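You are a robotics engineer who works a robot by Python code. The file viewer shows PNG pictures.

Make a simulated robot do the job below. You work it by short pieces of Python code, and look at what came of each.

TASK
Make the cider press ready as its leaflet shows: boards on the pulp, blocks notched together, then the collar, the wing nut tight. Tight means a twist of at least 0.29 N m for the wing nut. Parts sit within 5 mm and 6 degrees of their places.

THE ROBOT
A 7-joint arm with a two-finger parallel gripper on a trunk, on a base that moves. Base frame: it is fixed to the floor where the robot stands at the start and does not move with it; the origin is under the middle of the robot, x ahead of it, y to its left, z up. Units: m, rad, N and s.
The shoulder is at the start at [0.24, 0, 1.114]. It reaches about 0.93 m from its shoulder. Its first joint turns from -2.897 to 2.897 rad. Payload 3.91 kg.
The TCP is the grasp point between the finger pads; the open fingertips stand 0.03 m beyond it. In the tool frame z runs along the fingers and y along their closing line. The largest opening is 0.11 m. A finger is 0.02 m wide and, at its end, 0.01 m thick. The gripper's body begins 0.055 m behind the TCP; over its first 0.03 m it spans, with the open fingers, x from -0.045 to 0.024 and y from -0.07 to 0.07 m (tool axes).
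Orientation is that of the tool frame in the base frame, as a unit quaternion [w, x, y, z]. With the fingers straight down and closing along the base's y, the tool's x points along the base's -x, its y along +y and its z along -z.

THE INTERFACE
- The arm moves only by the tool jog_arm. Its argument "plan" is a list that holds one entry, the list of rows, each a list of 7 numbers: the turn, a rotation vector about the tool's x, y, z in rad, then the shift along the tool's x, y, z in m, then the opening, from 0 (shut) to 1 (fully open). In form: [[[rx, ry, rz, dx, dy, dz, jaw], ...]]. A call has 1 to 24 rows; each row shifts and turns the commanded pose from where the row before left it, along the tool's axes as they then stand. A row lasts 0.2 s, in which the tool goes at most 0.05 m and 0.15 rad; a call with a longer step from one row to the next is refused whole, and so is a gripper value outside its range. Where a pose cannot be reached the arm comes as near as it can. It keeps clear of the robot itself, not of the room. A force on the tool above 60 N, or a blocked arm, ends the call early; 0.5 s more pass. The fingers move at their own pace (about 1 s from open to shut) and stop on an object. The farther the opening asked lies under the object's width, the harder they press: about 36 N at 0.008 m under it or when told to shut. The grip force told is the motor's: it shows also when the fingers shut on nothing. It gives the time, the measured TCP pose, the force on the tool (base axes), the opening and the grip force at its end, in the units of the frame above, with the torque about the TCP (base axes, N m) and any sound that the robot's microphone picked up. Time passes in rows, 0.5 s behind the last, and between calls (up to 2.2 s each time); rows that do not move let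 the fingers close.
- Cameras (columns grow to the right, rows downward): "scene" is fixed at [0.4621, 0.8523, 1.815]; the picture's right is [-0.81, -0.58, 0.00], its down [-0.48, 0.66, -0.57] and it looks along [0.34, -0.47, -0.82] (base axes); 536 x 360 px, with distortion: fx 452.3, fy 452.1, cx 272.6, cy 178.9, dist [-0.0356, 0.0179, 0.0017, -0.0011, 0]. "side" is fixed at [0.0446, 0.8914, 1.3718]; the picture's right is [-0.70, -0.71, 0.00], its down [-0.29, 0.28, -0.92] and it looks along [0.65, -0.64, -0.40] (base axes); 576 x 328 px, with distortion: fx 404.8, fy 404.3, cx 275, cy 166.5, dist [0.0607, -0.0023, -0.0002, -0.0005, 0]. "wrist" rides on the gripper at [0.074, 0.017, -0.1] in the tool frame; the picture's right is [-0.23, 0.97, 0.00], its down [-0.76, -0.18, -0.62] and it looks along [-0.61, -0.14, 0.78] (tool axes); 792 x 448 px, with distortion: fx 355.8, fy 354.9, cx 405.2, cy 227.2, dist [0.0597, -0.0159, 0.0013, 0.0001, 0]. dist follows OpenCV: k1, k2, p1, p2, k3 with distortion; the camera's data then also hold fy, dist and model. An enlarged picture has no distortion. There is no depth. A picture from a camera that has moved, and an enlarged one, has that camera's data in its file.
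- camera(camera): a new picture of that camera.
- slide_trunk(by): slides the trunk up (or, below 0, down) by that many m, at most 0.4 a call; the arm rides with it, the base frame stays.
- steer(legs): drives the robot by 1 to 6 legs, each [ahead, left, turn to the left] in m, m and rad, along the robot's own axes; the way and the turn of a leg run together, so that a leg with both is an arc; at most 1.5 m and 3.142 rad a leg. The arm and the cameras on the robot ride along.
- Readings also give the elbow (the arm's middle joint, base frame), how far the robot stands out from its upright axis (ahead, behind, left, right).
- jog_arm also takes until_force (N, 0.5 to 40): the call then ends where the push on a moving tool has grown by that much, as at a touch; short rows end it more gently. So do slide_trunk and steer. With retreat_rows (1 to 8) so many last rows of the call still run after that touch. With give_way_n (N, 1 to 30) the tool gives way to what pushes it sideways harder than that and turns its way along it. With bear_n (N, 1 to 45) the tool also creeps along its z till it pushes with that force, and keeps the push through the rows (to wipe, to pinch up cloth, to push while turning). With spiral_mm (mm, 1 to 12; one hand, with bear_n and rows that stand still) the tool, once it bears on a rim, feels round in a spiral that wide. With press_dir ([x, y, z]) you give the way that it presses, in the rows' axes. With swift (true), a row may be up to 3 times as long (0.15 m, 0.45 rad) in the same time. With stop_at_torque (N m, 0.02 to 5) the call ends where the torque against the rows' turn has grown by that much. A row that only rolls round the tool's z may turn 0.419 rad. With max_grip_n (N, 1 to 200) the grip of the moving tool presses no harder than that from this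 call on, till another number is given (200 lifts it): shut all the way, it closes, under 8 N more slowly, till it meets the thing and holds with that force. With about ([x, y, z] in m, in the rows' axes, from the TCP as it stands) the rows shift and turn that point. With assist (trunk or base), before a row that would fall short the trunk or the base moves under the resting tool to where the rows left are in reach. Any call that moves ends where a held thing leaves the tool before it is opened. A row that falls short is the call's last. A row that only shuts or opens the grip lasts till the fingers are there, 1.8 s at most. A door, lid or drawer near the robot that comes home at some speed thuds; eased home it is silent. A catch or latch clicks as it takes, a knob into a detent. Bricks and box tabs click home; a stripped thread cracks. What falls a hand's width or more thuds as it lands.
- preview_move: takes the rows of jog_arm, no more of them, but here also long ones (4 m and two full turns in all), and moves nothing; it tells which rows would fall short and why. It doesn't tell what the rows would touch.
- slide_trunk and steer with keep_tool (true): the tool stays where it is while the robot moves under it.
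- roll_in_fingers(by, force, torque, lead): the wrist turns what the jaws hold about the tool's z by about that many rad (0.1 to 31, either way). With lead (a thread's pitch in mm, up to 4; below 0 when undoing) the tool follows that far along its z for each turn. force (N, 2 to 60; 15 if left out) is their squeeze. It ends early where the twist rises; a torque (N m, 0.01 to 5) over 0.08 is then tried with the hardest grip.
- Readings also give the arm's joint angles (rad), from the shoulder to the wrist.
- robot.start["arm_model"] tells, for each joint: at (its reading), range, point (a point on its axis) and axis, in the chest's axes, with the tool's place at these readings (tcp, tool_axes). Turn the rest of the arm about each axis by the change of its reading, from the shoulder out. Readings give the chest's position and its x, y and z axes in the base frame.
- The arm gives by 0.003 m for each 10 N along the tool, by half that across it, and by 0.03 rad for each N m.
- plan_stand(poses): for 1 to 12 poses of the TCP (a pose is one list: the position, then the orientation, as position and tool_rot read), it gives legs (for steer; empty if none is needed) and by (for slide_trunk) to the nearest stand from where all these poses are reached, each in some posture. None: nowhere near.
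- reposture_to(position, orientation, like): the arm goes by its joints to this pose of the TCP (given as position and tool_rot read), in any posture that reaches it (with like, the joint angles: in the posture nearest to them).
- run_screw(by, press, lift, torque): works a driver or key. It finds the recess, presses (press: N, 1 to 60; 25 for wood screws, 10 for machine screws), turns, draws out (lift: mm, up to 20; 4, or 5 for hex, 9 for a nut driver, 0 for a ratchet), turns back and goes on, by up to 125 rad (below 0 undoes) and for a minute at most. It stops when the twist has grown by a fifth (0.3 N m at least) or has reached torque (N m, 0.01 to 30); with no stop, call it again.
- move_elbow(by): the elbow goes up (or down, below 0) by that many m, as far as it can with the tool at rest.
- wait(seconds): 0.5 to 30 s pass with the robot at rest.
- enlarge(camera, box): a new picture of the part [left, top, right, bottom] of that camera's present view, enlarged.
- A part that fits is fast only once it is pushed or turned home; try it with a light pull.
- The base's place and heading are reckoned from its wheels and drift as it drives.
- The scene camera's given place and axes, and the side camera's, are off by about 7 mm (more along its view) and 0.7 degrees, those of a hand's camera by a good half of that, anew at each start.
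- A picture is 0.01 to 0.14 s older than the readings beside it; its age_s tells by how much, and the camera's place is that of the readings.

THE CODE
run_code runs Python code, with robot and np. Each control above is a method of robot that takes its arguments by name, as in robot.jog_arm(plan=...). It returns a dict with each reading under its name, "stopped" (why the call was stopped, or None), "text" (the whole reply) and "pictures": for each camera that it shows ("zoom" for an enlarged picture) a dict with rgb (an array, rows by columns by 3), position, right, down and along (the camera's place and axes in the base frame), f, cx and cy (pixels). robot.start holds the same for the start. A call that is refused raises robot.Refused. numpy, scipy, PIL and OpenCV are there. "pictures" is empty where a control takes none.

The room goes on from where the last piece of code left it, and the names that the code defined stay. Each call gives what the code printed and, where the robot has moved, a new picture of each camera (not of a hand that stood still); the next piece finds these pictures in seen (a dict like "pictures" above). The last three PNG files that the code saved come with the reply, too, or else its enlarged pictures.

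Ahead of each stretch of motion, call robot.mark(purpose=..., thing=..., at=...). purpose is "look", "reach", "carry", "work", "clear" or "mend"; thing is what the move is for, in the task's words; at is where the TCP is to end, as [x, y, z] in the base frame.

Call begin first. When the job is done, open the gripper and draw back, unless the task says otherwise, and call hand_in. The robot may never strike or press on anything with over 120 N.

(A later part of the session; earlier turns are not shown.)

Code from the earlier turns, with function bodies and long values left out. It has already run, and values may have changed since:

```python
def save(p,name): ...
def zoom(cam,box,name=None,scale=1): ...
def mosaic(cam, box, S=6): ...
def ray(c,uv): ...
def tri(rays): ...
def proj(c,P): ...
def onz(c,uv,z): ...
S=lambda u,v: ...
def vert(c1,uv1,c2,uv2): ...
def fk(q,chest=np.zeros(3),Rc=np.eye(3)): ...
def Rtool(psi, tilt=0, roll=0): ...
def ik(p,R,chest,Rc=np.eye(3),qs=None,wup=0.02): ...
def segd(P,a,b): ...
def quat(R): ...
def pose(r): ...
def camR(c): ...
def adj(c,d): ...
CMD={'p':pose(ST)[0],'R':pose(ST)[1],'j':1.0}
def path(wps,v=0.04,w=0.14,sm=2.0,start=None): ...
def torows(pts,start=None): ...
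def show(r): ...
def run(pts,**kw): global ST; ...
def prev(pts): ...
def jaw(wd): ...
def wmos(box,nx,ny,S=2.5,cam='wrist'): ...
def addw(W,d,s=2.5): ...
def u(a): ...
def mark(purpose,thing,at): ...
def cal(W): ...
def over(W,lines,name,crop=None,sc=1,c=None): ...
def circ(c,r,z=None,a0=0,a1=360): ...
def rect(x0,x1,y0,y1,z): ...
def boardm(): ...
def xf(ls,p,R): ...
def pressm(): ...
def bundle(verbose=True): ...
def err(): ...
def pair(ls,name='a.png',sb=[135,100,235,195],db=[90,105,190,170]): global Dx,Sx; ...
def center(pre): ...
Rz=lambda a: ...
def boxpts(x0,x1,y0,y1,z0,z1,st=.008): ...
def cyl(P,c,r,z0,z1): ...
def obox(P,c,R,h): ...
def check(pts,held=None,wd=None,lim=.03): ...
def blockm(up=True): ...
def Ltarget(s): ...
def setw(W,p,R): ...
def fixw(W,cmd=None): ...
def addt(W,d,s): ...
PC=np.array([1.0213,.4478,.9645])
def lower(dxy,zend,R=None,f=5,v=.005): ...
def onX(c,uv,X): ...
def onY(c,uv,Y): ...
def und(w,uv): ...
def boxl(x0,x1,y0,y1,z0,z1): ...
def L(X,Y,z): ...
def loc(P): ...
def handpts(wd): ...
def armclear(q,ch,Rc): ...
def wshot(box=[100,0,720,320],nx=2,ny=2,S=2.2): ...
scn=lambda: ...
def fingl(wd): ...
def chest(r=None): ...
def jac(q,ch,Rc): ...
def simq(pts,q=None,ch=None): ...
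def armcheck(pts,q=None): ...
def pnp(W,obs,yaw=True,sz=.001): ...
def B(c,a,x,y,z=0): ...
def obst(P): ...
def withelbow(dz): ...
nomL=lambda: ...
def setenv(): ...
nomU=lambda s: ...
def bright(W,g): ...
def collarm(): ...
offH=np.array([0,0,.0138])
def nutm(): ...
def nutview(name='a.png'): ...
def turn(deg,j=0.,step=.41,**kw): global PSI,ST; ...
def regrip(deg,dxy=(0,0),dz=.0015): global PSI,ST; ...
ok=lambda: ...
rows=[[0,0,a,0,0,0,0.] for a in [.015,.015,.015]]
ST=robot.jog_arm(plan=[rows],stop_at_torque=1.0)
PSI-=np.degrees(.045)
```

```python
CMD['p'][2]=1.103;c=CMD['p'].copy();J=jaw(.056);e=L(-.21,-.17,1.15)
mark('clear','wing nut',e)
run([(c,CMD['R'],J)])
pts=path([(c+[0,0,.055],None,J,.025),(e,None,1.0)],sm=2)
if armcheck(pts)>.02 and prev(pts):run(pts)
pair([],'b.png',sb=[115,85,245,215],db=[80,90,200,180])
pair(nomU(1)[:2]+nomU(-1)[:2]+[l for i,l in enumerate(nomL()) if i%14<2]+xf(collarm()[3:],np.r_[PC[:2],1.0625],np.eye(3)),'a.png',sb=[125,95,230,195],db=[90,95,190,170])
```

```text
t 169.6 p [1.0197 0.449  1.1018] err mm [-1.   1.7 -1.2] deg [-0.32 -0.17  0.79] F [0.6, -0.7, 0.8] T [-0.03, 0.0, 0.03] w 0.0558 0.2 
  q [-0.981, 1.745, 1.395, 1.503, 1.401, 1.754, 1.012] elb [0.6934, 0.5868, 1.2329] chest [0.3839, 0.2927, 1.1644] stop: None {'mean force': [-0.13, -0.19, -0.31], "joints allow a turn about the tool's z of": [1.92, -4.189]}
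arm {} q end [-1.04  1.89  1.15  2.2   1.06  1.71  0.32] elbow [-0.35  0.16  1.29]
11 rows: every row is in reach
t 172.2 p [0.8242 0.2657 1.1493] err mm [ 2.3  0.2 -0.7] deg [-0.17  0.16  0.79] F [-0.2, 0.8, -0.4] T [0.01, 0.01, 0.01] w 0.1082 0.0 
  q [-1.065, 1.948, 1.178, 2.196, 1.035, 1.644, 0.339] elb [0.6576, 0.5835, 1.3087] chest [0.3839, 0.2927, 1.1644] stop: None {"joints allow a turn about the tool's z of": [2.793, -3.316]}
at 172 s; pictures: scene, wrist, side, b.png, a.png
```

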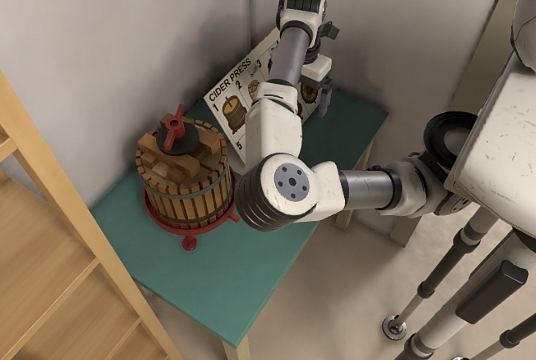

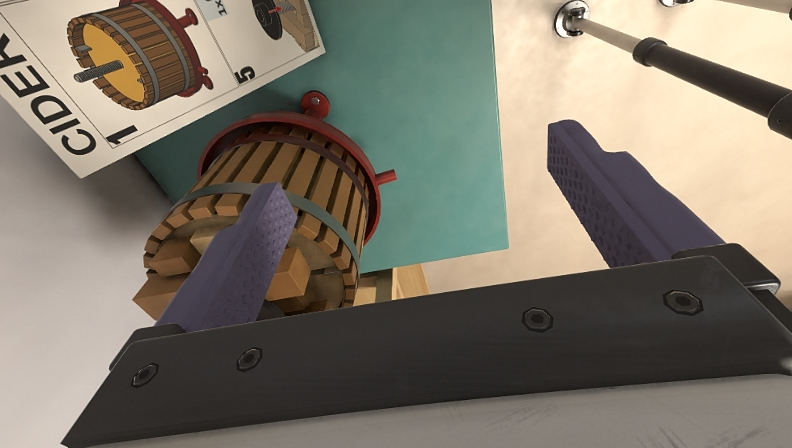

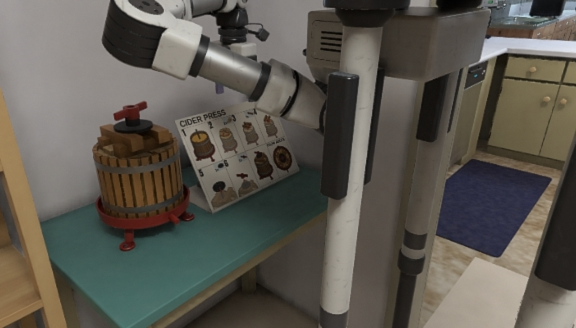

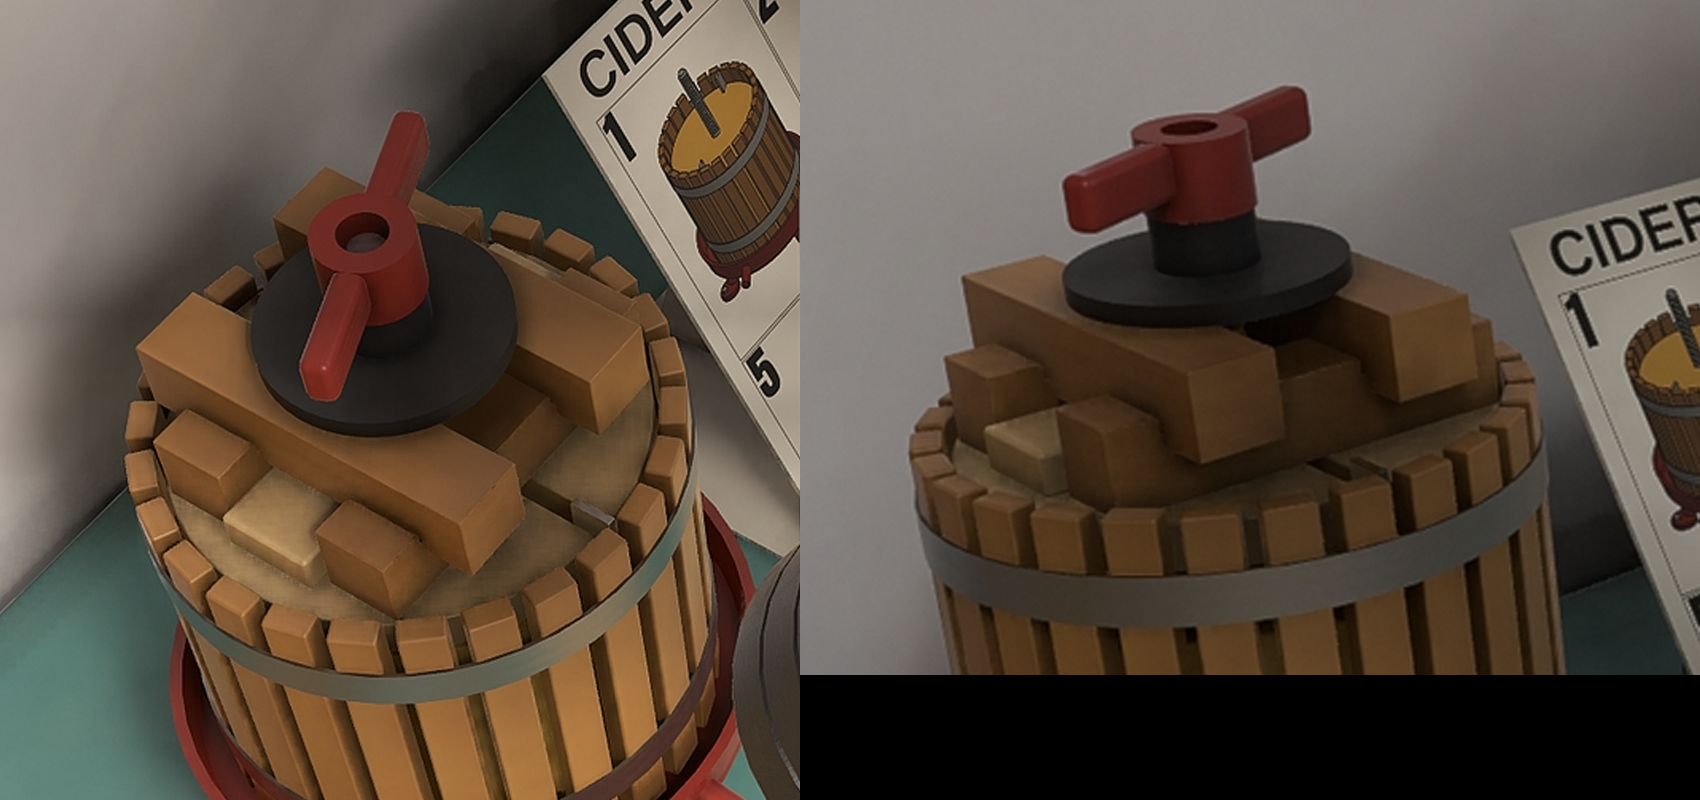

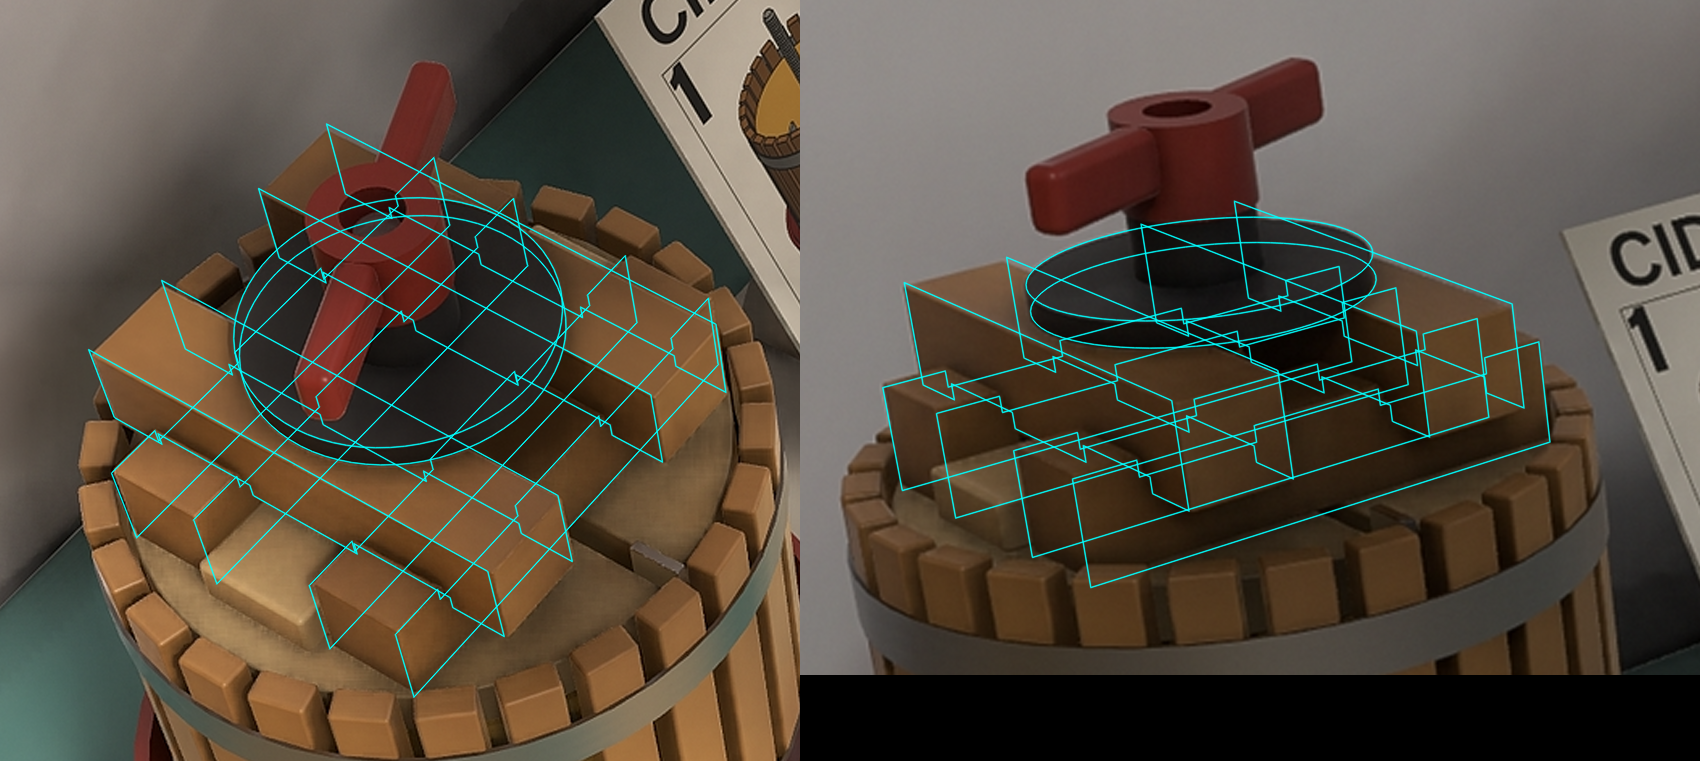

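Request:
hand_in()

```text
Handed in.
```

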